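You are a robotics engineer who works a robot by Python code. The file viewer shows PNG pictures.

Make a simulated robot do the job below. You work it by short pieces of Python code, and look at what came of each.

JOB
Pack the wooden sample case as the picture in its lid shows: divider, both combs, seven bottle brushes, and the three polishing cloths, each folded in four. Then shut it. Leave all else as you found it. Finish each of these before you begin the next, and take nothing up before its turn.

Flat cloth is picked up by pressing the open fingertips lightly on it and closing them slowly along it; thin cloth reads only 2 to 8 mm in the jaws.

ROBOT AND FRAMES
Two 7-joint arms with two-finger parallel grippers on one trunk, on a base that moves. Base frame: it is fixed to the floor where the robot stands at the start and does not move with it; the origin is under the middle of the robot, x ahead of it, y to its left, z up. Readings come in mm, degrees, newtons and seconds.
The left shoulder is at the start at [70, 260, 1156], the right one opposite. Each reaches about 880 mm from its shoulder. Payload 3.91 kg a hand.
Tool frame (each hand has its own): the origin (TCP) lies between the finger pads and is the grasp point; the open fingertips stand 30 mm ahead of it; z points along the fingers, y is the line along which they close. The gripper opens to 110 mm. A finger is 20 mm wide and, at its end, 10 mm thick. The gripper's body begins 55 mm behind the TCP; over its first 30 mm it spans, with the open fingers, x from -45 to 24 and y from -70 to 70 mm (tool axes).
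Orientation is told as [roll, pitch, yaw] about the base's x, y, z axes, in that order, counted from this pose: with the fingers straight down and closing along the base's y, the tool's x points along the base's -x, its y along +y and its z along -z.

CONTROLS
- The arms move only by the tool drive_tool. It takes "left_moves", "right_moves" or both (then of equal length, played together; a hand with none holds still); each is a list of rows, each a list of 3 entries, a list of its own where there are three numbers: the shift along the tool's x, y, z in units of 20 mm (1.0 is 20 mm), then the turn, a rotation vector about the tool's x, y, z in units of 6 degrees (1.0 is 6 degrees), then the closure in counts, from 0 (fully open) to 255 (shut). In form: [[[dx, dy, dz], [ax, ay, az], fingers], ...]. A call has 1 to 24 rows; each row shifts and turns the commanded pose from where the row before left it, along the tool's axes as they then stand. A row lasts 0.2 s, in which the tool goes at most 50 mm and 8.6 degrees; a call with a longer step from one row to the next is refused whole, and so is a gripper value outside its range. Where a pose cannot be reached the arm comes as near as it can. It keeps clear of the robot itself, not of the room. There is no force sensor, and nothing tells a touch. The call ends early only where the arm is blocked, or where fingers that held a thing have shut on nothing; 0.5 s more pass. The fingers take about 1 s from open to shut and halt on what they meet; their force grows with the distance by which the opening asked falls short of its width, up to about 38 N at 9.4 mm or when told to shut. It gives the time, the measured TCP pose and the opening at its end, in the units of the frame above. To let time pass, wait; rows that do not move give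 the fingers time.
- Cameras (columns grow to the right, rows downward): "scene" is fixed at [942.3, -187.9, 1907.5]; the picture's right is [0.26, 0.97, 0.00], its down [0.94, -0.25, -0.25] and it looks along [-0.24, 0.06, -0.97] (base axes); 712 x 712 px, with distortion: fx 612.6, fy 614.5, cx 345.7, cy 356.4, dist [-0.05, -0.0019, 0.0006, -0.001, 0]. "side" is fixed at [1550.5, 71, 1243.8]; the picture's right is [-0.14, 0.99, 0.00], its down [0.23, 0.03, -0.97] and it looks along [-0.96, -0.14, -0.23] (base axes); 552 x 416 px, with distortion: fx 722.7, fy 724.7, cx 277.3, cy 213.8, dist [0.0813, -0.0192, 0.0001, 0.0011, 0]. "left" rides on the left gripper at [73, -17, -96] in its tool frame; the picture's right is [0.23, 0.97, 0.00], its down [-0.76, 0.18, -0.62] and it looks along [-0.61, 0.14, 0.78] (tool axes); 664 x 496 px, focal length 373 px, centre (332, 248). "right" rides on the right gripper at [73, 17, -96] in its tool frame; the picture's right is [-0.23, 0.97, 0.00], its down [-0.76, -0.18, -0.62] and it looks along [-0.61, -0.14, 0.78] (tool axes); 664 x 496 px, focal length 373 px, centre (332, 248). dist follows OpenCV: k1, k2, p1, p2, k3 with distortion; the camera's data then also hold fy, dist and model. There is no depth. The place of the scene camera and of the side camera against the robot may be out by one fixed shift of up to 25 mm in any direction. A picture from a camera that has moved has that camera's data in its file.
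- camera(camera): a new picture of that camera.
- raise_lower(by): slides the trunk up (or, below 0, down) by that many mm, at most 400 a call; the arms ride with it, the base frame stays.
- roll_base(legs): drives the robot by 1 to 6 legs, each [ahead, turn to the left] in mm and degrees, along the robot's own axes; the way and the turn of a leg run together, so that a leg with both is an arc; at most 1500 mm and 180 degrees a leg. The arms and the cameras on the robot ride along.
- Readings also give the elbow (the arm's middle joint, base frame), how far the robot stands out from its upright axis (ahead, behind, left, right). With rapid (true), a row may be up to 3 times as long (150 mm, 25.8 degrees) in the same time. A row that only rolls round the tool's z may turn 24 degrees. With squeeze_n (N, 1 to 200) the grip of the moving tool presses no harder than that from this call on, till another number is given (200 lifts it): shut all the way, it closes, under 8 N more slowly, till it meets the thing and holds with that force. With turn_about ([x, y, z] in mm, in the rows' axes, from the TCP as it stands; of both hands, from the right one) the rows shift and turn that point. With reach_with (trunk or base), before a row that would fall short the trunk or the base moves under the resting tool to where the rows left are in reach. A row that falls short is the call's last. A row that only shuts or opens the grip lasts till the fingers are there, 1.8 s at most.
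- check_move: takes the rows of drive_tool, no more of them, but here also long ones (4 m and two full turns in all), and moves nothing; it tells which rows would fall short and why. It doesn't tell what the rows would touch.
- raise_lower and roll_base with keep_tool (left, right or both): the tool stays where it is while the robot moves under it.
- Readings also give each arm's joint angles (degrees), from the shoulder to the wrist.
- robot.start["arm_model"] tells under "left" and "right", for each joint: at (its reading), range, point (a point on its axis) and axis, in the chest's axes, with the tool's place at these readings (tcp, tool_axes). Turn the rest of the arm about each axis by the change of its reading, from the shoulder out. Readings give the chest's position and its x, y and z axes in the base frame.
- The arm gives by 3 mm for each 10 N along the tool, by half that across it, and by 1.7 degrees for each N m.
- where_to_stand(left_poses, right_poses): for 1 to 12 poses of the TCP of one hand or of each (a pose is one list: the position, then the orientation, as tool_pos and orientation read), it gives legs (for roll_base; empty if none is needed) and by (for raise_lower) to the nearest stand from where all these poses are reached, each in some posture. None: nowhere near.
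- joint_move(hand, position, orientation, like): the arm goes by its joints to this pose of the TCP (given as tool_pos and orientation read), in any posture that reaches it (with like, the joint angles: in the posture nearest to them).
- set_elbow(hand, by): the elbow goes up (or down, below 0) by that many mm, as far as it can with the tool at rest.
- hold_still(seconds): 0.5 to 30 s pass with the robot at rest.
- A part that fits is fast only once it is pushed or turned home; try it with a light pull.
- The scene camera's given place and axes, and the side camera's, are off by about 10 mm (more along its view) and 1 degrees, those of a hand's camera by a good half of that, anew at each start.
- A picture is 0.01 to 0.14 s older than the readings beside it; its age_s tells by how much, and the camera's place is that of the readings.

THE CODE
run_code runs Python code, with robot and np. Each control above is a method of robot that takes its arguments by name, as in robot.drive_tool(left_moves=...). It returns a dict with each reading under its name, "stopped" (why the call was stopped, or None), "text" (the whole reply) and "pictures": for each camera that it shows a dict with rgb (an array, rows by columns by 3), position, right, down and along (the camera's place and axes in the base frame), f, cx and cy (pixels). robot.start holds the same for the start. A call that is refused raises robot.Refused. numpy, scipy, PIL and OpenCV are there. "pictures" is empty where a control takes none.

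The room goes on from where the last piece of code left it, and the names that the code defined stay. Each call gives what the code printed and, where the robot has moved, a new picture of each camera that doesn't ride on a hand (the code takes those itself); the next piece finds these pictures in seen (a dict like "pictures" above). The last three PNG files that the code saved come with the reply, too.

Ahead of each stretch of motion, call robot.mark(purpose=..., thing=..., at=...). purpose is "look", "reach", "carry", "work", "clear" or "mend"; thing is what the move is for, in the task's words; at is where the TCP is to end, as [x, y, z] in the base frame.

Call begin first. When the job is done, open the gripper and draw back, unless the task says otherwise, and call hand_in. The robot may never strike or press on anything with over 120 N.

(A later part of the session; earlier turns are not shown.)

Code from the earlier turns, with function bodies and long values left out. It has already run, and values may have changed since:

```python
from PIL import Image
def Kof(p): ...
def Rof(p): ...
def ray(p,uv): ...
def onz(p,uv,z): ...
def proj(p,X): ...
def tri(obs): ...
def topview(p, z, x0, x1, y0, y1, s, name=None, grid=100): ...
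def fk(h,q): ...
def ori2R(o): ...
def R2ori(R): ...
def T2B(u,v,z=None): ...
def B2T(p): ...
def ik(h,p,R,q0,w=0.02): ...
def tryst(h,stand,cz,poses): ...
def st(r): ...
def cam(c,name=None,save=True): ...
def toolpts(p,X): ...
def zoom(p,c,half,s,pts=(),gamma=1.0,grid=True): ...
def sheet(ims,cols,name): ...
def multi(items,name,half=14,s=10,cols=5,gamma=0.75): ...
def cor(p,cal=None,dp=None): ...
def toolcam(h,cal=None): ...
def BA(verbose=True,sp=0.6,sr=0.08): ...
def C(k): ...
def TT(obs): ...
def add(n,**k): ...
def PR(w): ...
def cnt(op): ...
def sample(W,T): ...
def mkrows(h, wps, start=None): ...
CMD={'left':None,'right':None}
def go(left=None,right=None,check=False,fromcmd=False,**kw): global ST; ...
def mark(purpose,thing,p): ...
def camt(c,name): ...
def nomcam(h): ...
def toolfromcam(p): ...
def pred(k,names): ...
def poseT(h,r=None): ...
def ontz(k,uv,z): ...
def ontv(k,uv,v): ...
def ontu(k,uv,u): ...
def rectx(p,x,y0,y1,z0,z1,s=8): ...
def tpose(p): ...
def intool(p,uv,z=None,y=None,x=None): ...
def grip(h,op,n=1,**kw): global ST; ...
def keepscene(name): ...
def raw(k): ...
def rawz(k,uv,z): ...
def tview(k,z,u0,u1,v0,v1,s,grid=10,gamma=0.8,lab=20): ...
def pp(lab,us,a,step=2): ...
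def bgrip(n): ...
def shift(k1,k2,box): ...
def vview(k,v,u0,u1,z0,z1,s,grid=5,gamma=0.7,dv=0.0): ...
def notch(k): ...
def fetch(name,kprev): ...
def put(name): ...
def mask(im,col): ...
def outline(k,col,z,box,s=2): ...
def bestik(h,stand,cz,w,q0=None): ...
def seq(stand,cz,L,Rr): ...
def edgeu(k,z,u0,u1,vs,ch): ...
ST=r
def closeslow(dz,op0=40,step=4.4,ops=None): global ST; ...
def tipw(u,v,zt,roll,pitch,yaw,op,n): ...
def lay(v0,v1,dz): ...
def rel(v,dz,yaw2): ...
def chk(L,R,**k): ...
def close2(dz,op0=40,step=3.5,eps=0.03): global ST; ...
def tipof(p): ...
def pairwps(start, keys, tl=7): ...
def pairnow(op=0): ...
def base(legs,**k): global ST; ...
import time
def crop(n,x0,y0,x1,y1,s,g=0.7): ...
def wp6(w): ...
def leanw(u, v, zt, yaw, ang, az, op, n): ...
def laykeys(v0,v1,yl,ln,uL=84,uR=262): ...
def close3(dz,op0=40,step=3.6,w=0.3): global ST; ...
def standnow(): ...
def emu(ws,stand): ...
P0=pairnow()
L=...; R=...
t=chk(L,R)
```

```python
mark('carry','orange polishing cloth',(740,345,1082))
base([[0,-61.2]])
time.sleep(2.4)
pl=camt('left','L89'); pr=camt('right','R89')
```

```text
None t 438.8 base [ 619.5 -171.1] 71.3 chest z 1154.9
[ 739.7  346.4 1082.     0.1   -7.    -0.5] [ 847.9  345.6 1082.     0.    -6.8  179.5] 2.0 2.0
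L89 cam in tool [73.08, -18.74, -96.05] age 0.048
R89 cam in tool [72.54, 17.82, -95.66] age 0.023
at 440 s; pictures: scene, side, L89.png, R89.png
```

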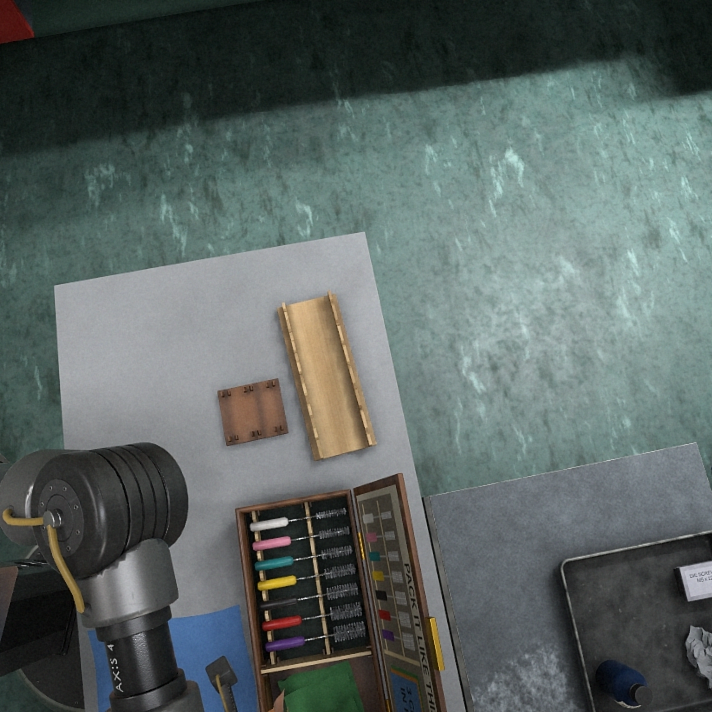

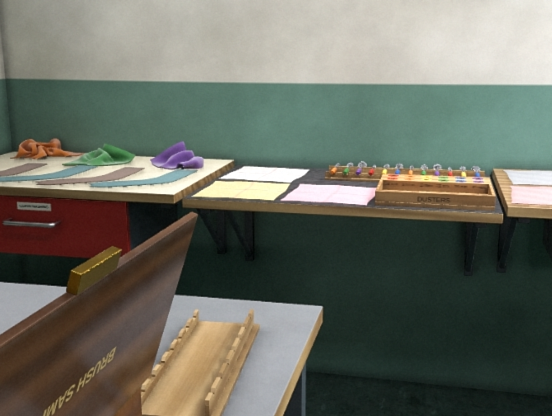

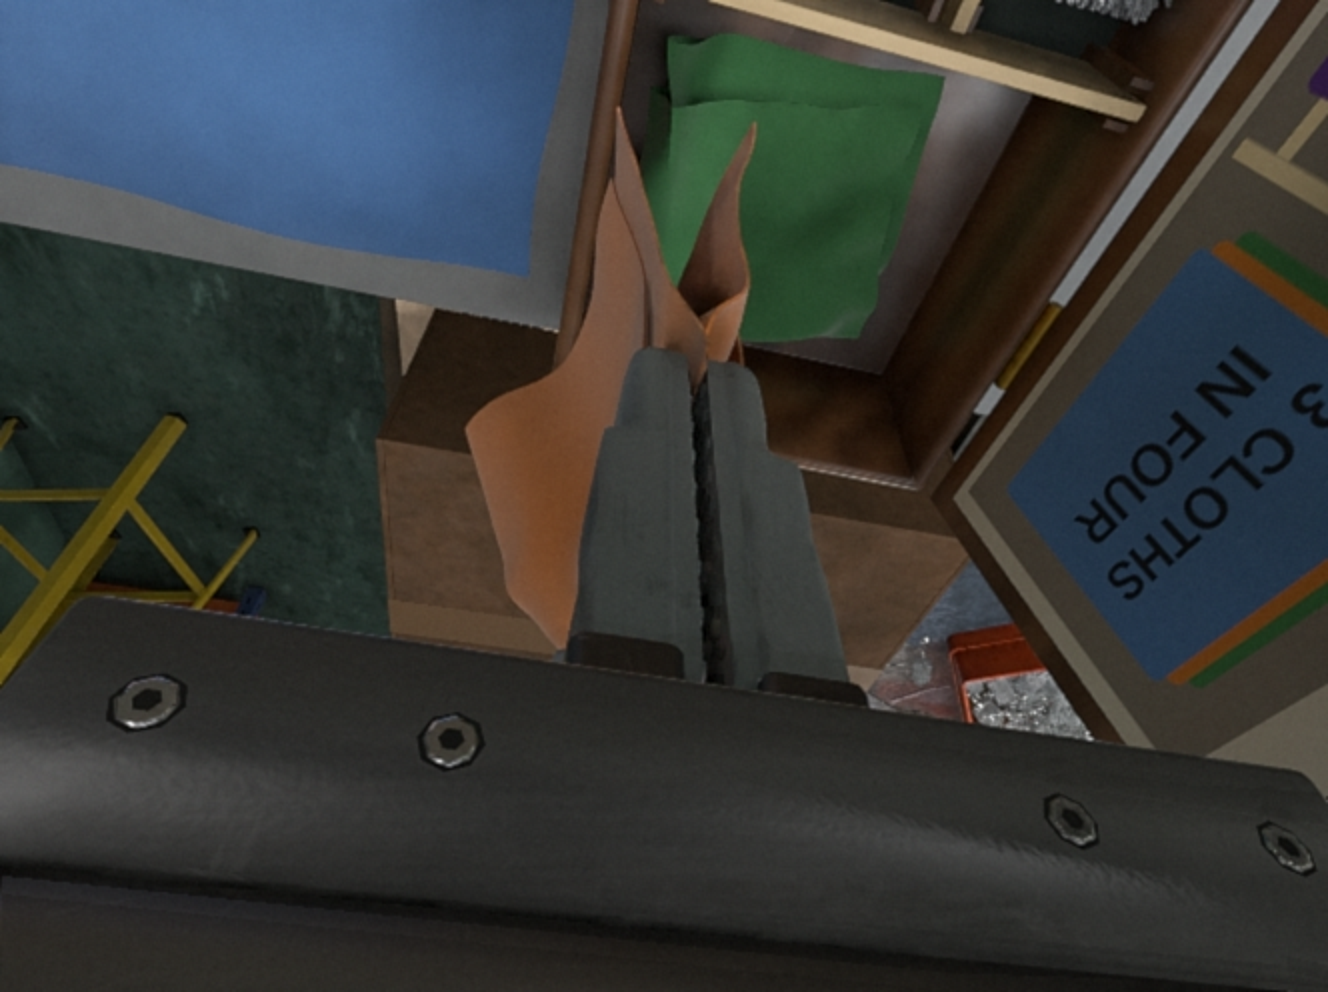

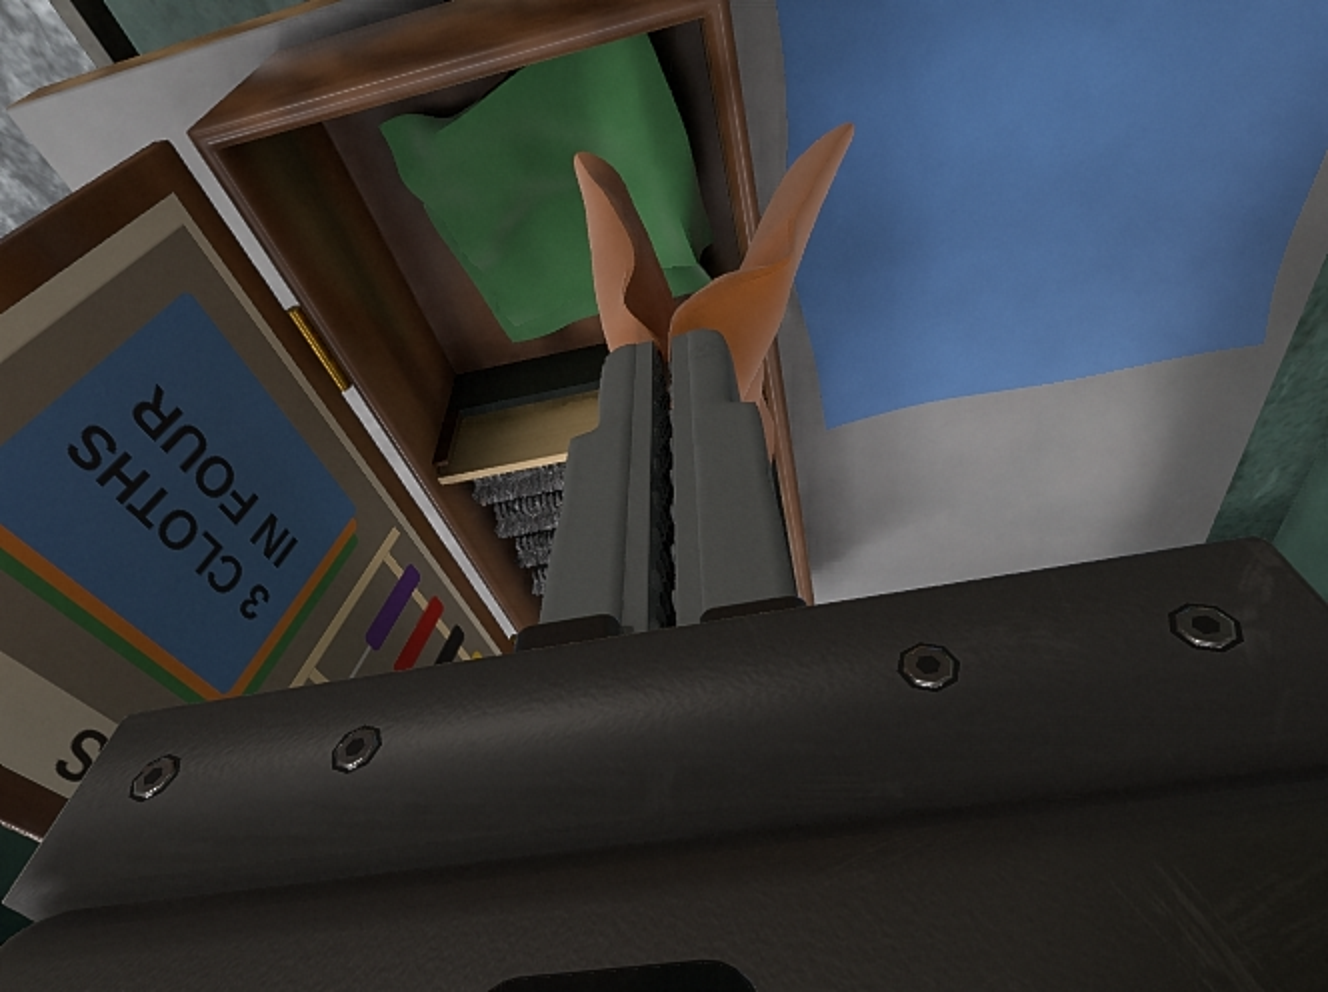

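```python
print(pairnow())
```

```text
[np.float64(793.8481000189352), np.float64(345.99654322490267), np.float64(1052.19234777979), np.float64(0.10000000000000009), np.float64(100.97121675227956), np.float64(-0.43024154825982347), 0]
at 440 s; pictures: none, as the robot has not moved
```

```python
cam('side','D90'); cam('scene','S90'); 
sheet([crop('D90',200,100,552,416,3)],1,'a.png')
camt('left','L90'); 
st(ST)
```

```text
L90 cam in tool [73.08, -18.74, -96.05] age 0.048
None | t 438.8
left [1144.3, -326.0, 1081.9] [0.1, -7.0, -5.2] 2.0 [124.2, 9.4, -107.6, 91.8, -69.4, 31.8, 103.4] [868.0, -359.0, 1360.0]
right [1251.8, -336.3, 1082.1] [0.0, -6.8, 174.8] 2.0 [128.0, 3.1, -122.8, 80.6, -58.4, 45.6, 62.7] [1367.0, -585.0, 1375.0]
base [981.4, -833.3, 66.6] table [ 619.5 -171.1] 71.3 chest [982.0, -831.1, 1154.9] [630.0, 280.0, 360.0, 330.0]
at 440 s; pictures: S90.png, a.png, L90.png
```

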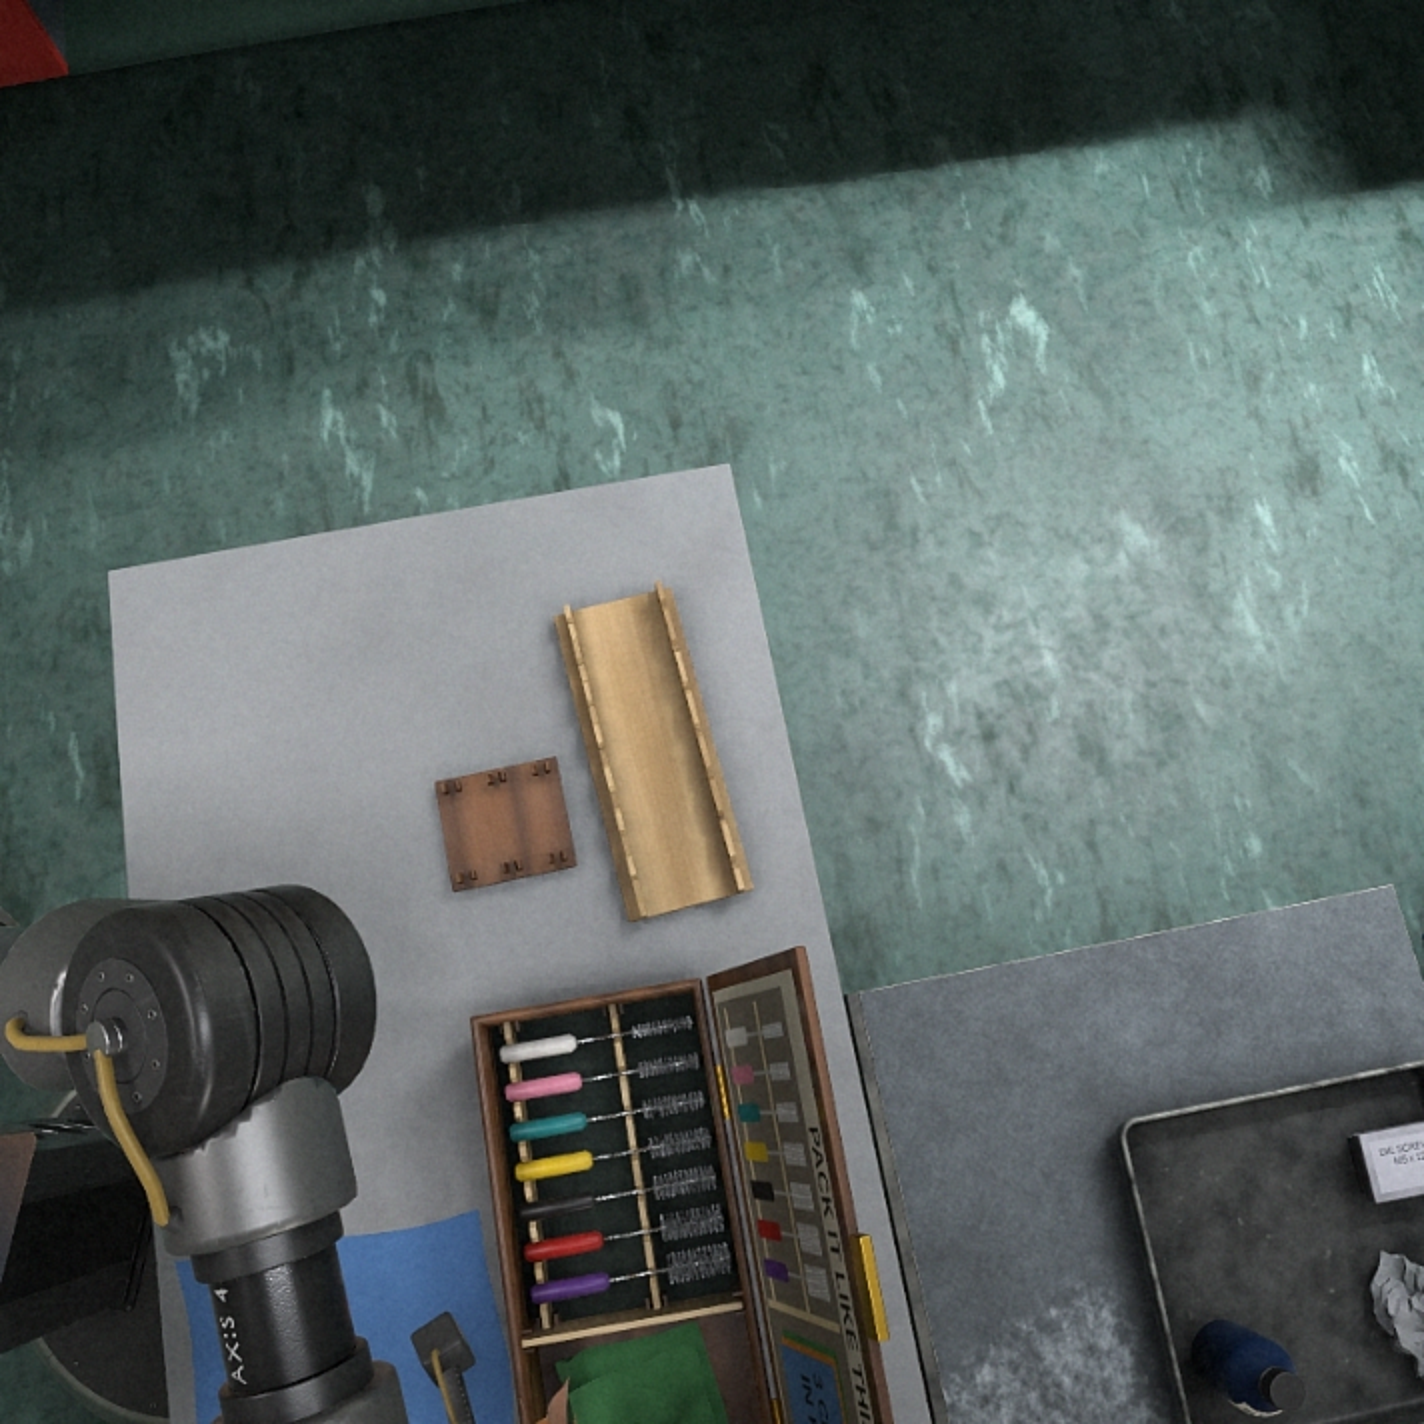

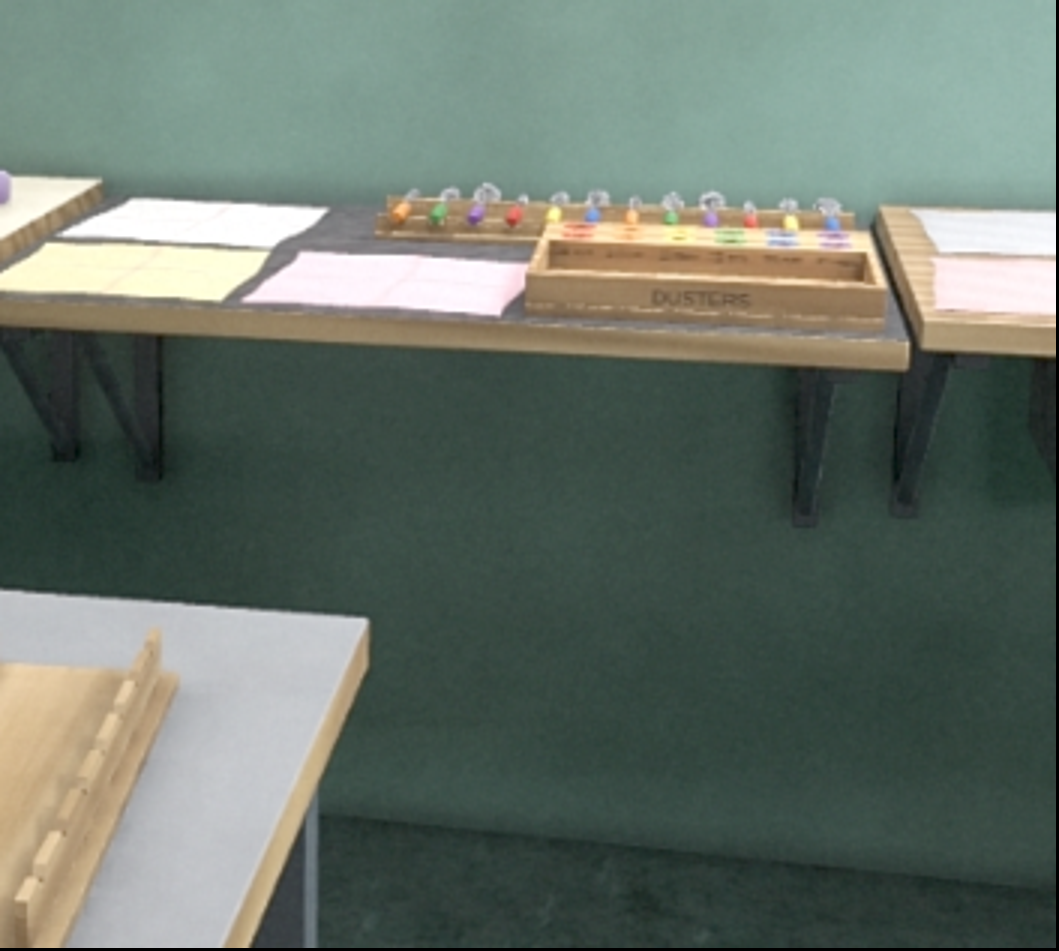

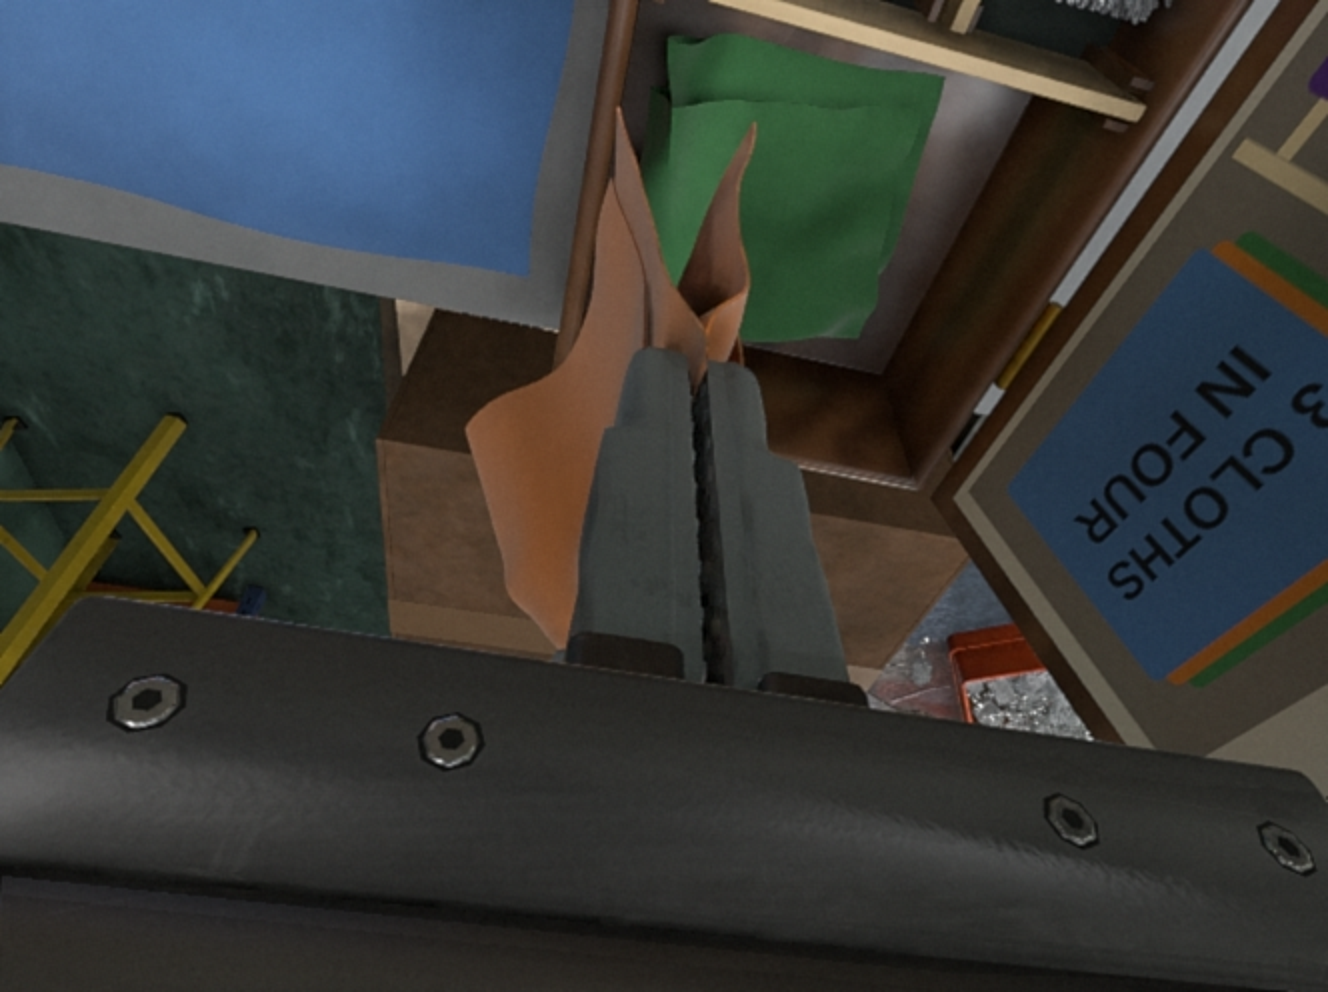

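```python
s=99
K=[(792.5,408,1044,4,s,-0.6,0,4),(794.5,434,1016,9,s,-0.6,0,3),(794.5,453,982,17,s,-0.6,0,3),(794.5,468,958,25,s,-0.6,0,4)]
L,R=pairwps(pairnow(),K); print(chk(L,R))
mark('carry','orange polishing cloth',L[-1])
go(left=L,right=R,fromcmd=True)
camt('left','L91'); camt('right','R91')
```

```text
every row is in reach
left_moves 14 rows, max step 17.3 2.9
right_moves 14 rows, max step 17.3 2.9
left at [742.2 455.7 984.8  24.9  -7.1  -0.8] err [ 0.6 -0.2 -0.2 -0.1 -0.1 -0.2] open 2.0 q [116.0, 6.0, -119.0, 90.0, -62.0, -0.0, 102.0]
right at [847.5 454.1 985.4 -25.   -7.  179.6] err [ 0.3 -0.7  0.4 -0.   0.   0.2] open 2.0 q [115.0, 3.0, -124.0, 79.0, -43.0, 12.0, 66.0]
stopped None t 443.3 chest z 1154.5
L91 cam in tool [73.46, -18.16, -96.73] age 0.055
R91 cam in tool [71.99, 17.68, -96.04] age 0.03
at 444 s; pictures: scene, side, L91.png, R91.png
```

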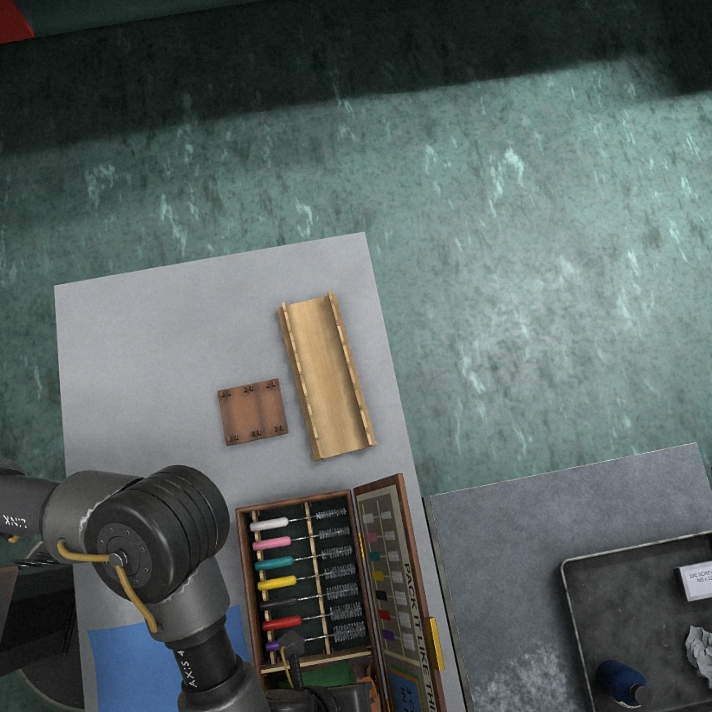

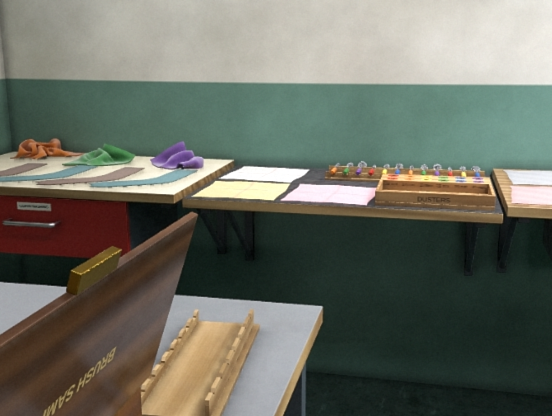

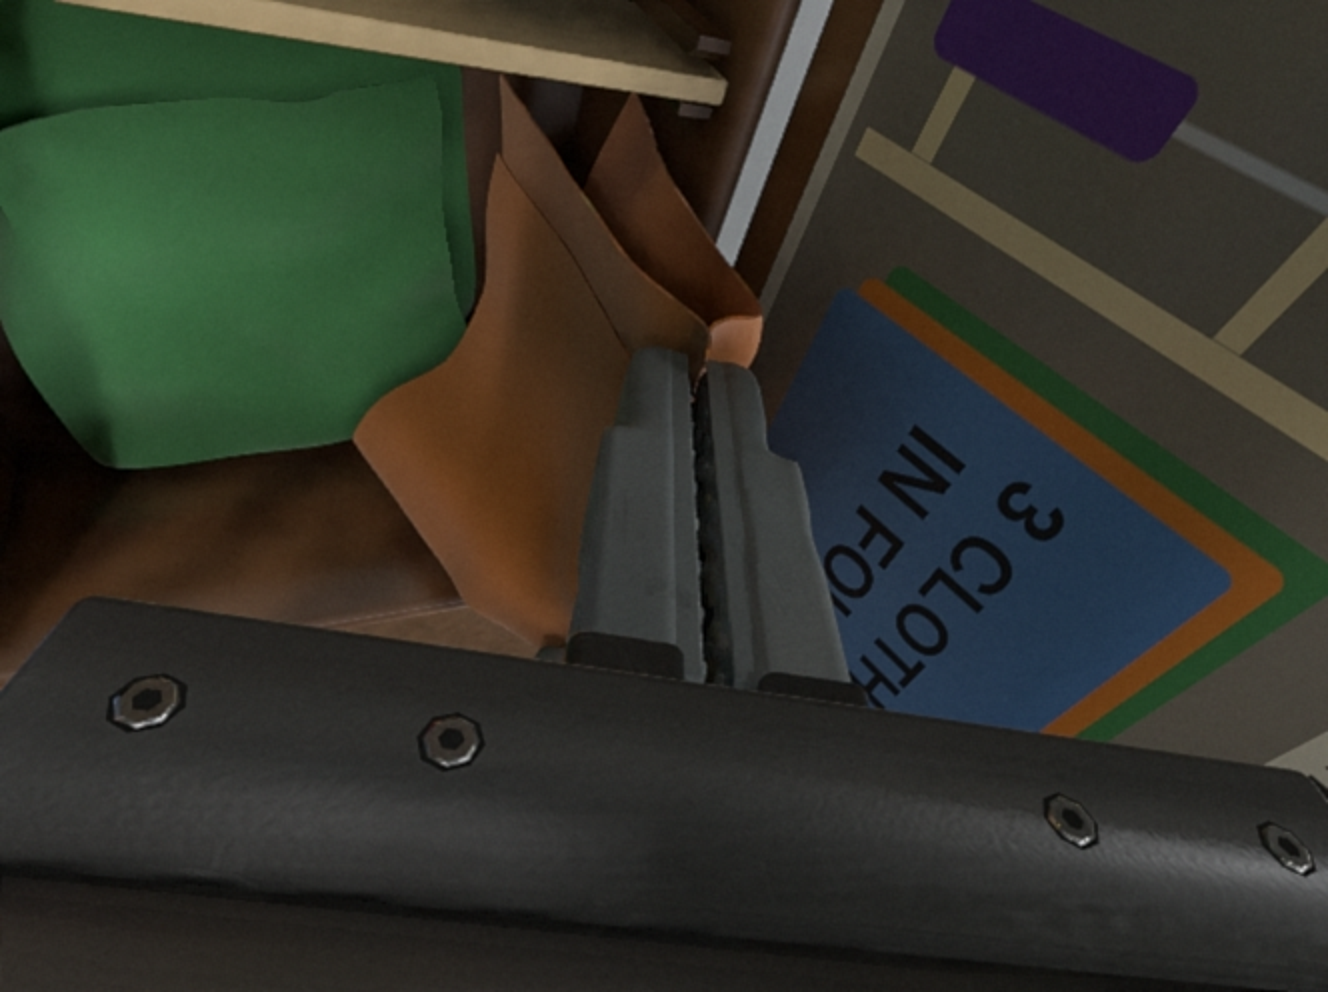

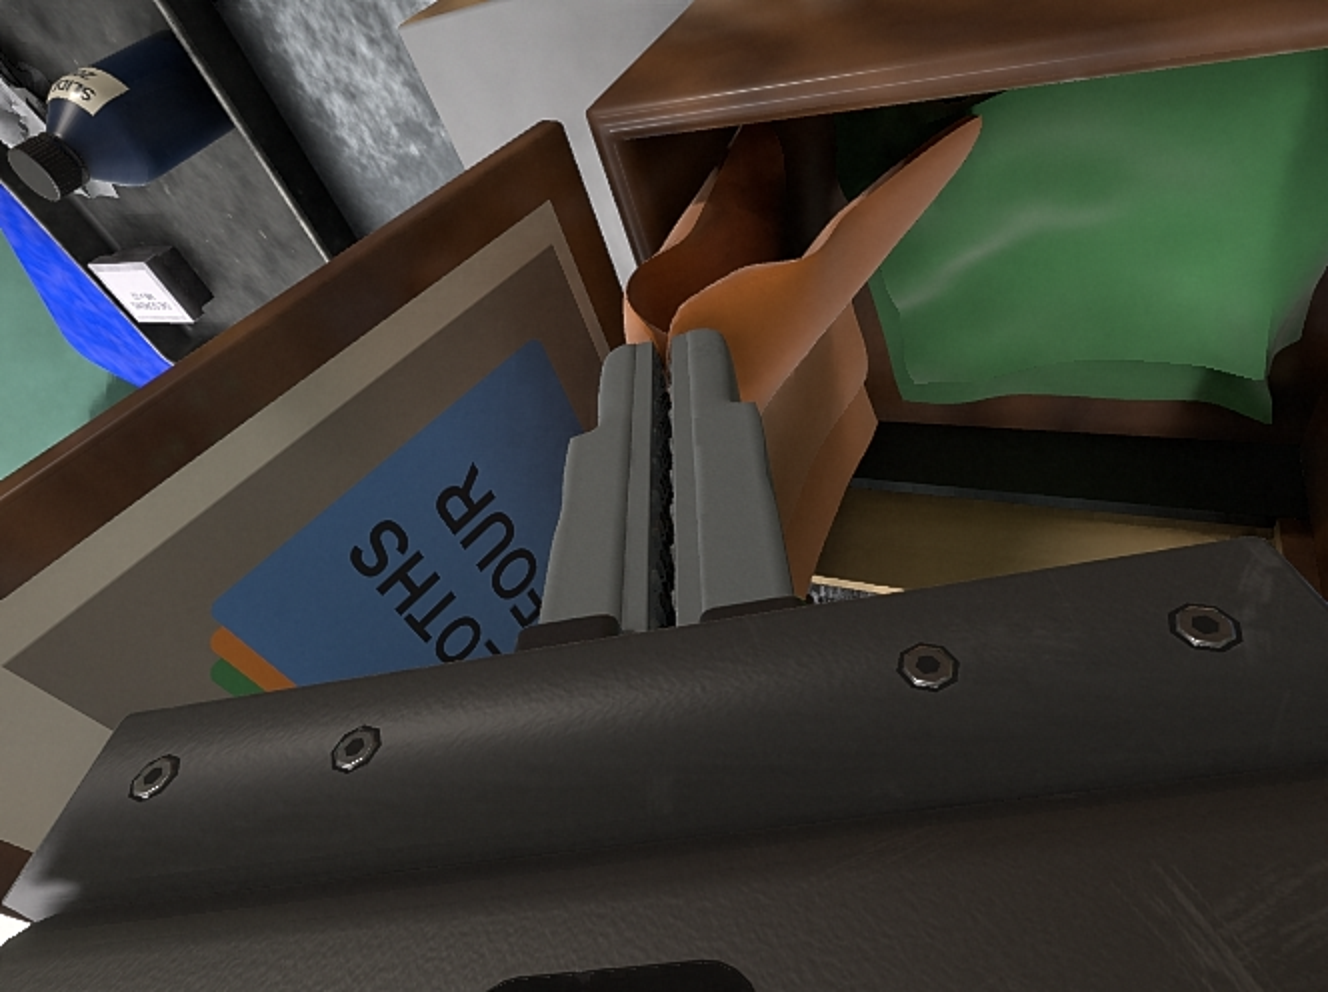

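```python
print('near right',TT({'L91':(355/2,436/2),'R91':(979/2,118/2)}))
print('near left',TT({'L91':(503/2,74/2),'R91':(877/2,421/2)}))
print('near left2',TT({'L91':(498/2,155/2),'R91':(866/2,382/2)}))
print('green far left',TT({'L91':(437/2,78/2),'R91':(912/2,382/2)}))
print('green near right',ontz('L91',(120/2,466/2),845))
print(tipof(poseT('left')),tipof(poseT('right')))
```

```text
near right (array([845.6, 421.9, 857.1]), [1.4, 1.4])
near left (array([731.2, 460.5, 845.3]), [0.1, 0.1])
near left2 (array([751.8, 461.7, 846.9]), [0.7, 0.7])
green far left (array([739.5, 448.3, 831.4]), [1.4, 1.4])
green near right [862.7 352.2 845. ]
[745.7 468.3 957.7] [844.3 466.8 958.4]
at 444 s; pictures: none, as the robot has not moved
```

```python
K=[(794.5,483,951,28,s,9,0,3)]
L,R=pairwps(pairnow(),K); print(chk(L,R))
mark('carry','orange polishing cloth',L[-1])
go(left=L,right=R,fromcmd=True)
camt('left','L92'); camt('right','R92')
```

```text
every row is in reach
left_moves 3 rows, max step 3.9 4.2
right_moves 3 rows, max step 9.7 4.0
left at [744.7 460.7 977.2  28.1  -7.1   9. ] err [ 0.  -0.1 -0.   0.1 -0.1 -0. ] open 2.0 q [114.0, 2.0, -120.0, 87.0, -67.0, -3.0, 113.0]
right at [ 849.2  477.4  977.2  -28.1   -7.2 -171.1] err [   0.4    0.1   -0.1   -0.1   -0.2 -360.1] open 2.0 q [112.0, 3.0, -126.0, 74.0, -37.0, 14.0, 55.0]
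stopped None t 444.7 chest z 1154.5
L92 cam in tool [73.73, -18.1, -96.62] age 0.033
R92 cam in tool [71.55, 17.72, -96.04] age 0.041
at 445 s; pictures: scene, side, L92.png, R92.png
```

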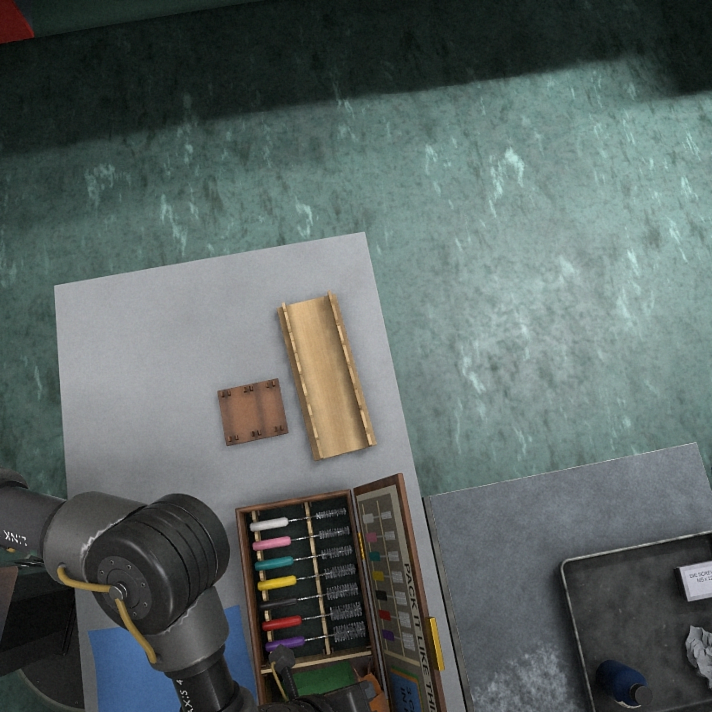

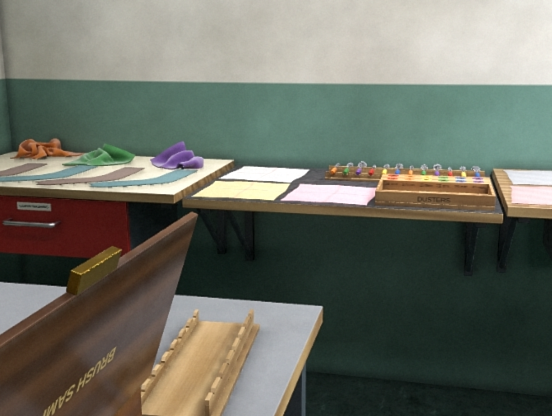

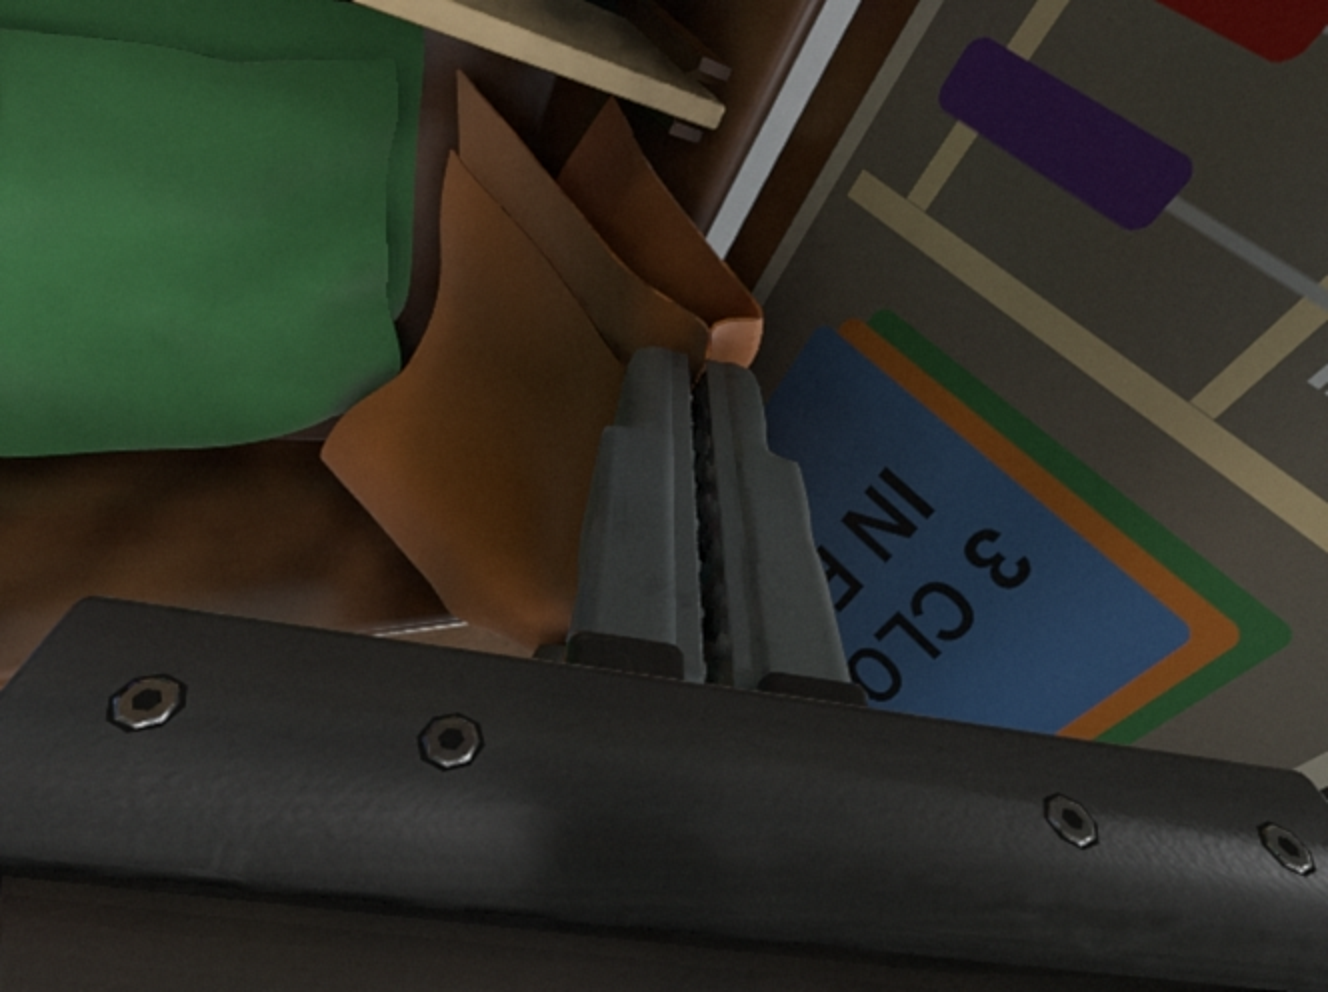

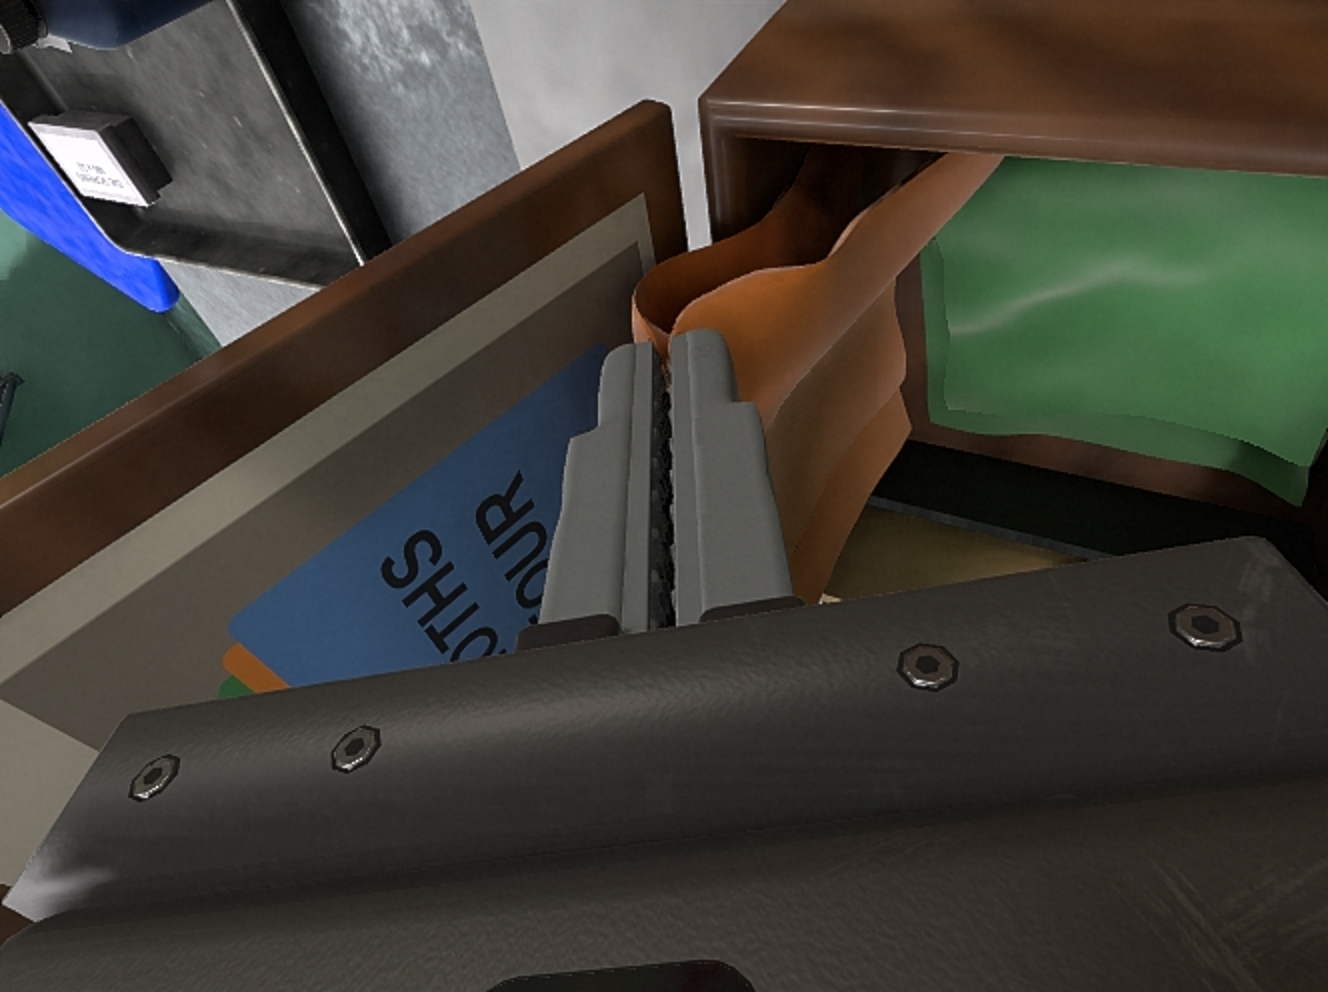

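```python
tr=tipof(poseT('right'))
for z in (835,840,845,850,855,860):
    q=ontz('L92',(322/2,452/2),z); print(z,q,np.linalg.norm(q-tr))
print('near left',TT({'L92':(459/2,69/2),'R92':(911/2,430/2)}))
print('green far right top', ontz('L92',(400/2,360/2),835), ontz('L92',(400/2,360/2),845))
print('green edge', TT({'L91':(470/2,310/2),'L92':(400/2,315/2)}))
sheet([crop('L92',100,100,330,330,4,0.5),crop('R92',330,40,560,270,4,0.5)],2,'a.png')
```

```text
835 [871.3 445.8 835. ] 127.44607338257252
840 [866.5 444.3 840. ] 122.47427019397264
845 [861.8 442.8 845. ] 117.71789457164061
850 [857.  441.4 850. ] 113.20410394123127
855 [852.2 439.9 855. ] 108.9630496995097
860 [847.4 438.5 860. ] 105.02777658515896
near left (array([733.4, 459.1, 840.6]), [0.4, 0.4])
green far right top [828.6 464.5 835. ] [821.1 460.7 845. ]
green edge (array([810.6, 460.7, 835.8]), [0.1, 0.1])
at 445 s; pictures: a.png
```

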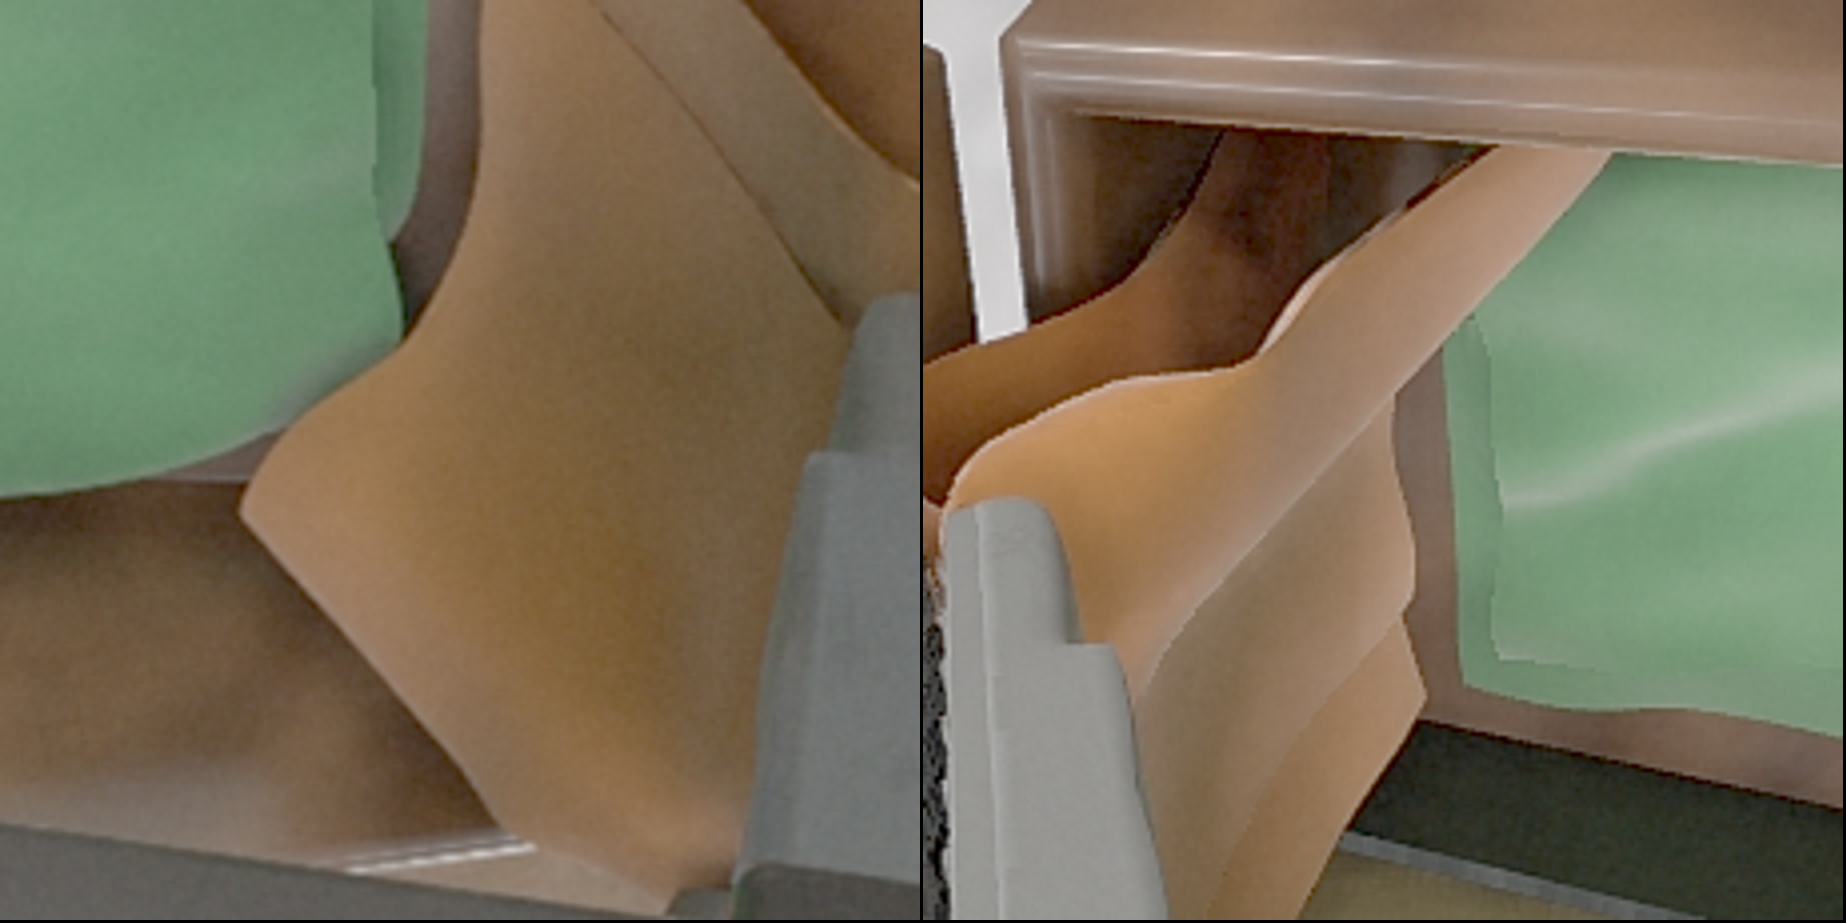

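```python
K=[(794.5,482,939,28,s,9,0,2),(794.5,471,932,27,s,7,0,2),(794.5,449,930,25,s,4,0,3),(794.5,423,919,21,s,1,0,3),(794.5,394,894,13,s,-0.6,0,3)]
L,R=pairwps(pairnow(),K); print(chk(L,R))
mark('carry','orange polishing cloth',L[-1])
go(left=L,right=R,fromcmd=True)
camt('left','L93'); camt('right','R93')
```

```text
every row is in reach
left_moves 13 rows, max step 13.2 3.3
right_moves 13 rows, max step 13.9 3.2
left at [741.8 386.6 923.2  13.2  -6.8  -0.7] err [ 0.5 -1.2  0.2  0.2  0.2 -0.1] open 2.0 q [110.0, 7.0, -117.0, 96.0, -61.0, 2.0, 108.0]
right at [847.6 386.5 923.5 -13.   -7.2 179.4] err [ 0.1 -0.2  0.5  0.  -0.2  0. ] open 2.0 q [111.0, 5.0, -124.0, 86.0, -46.0, 14.0, 68.0]
stopped None t 448.0 chest z 1154.9
L93 cam in tool [73.44, -18.34, -96.26] age 0.04
R93 cam in tool [72.01, 17.74, -95.78] age 0.048
at 448 s; pictures: scene, side, L93.png, R93.png
```

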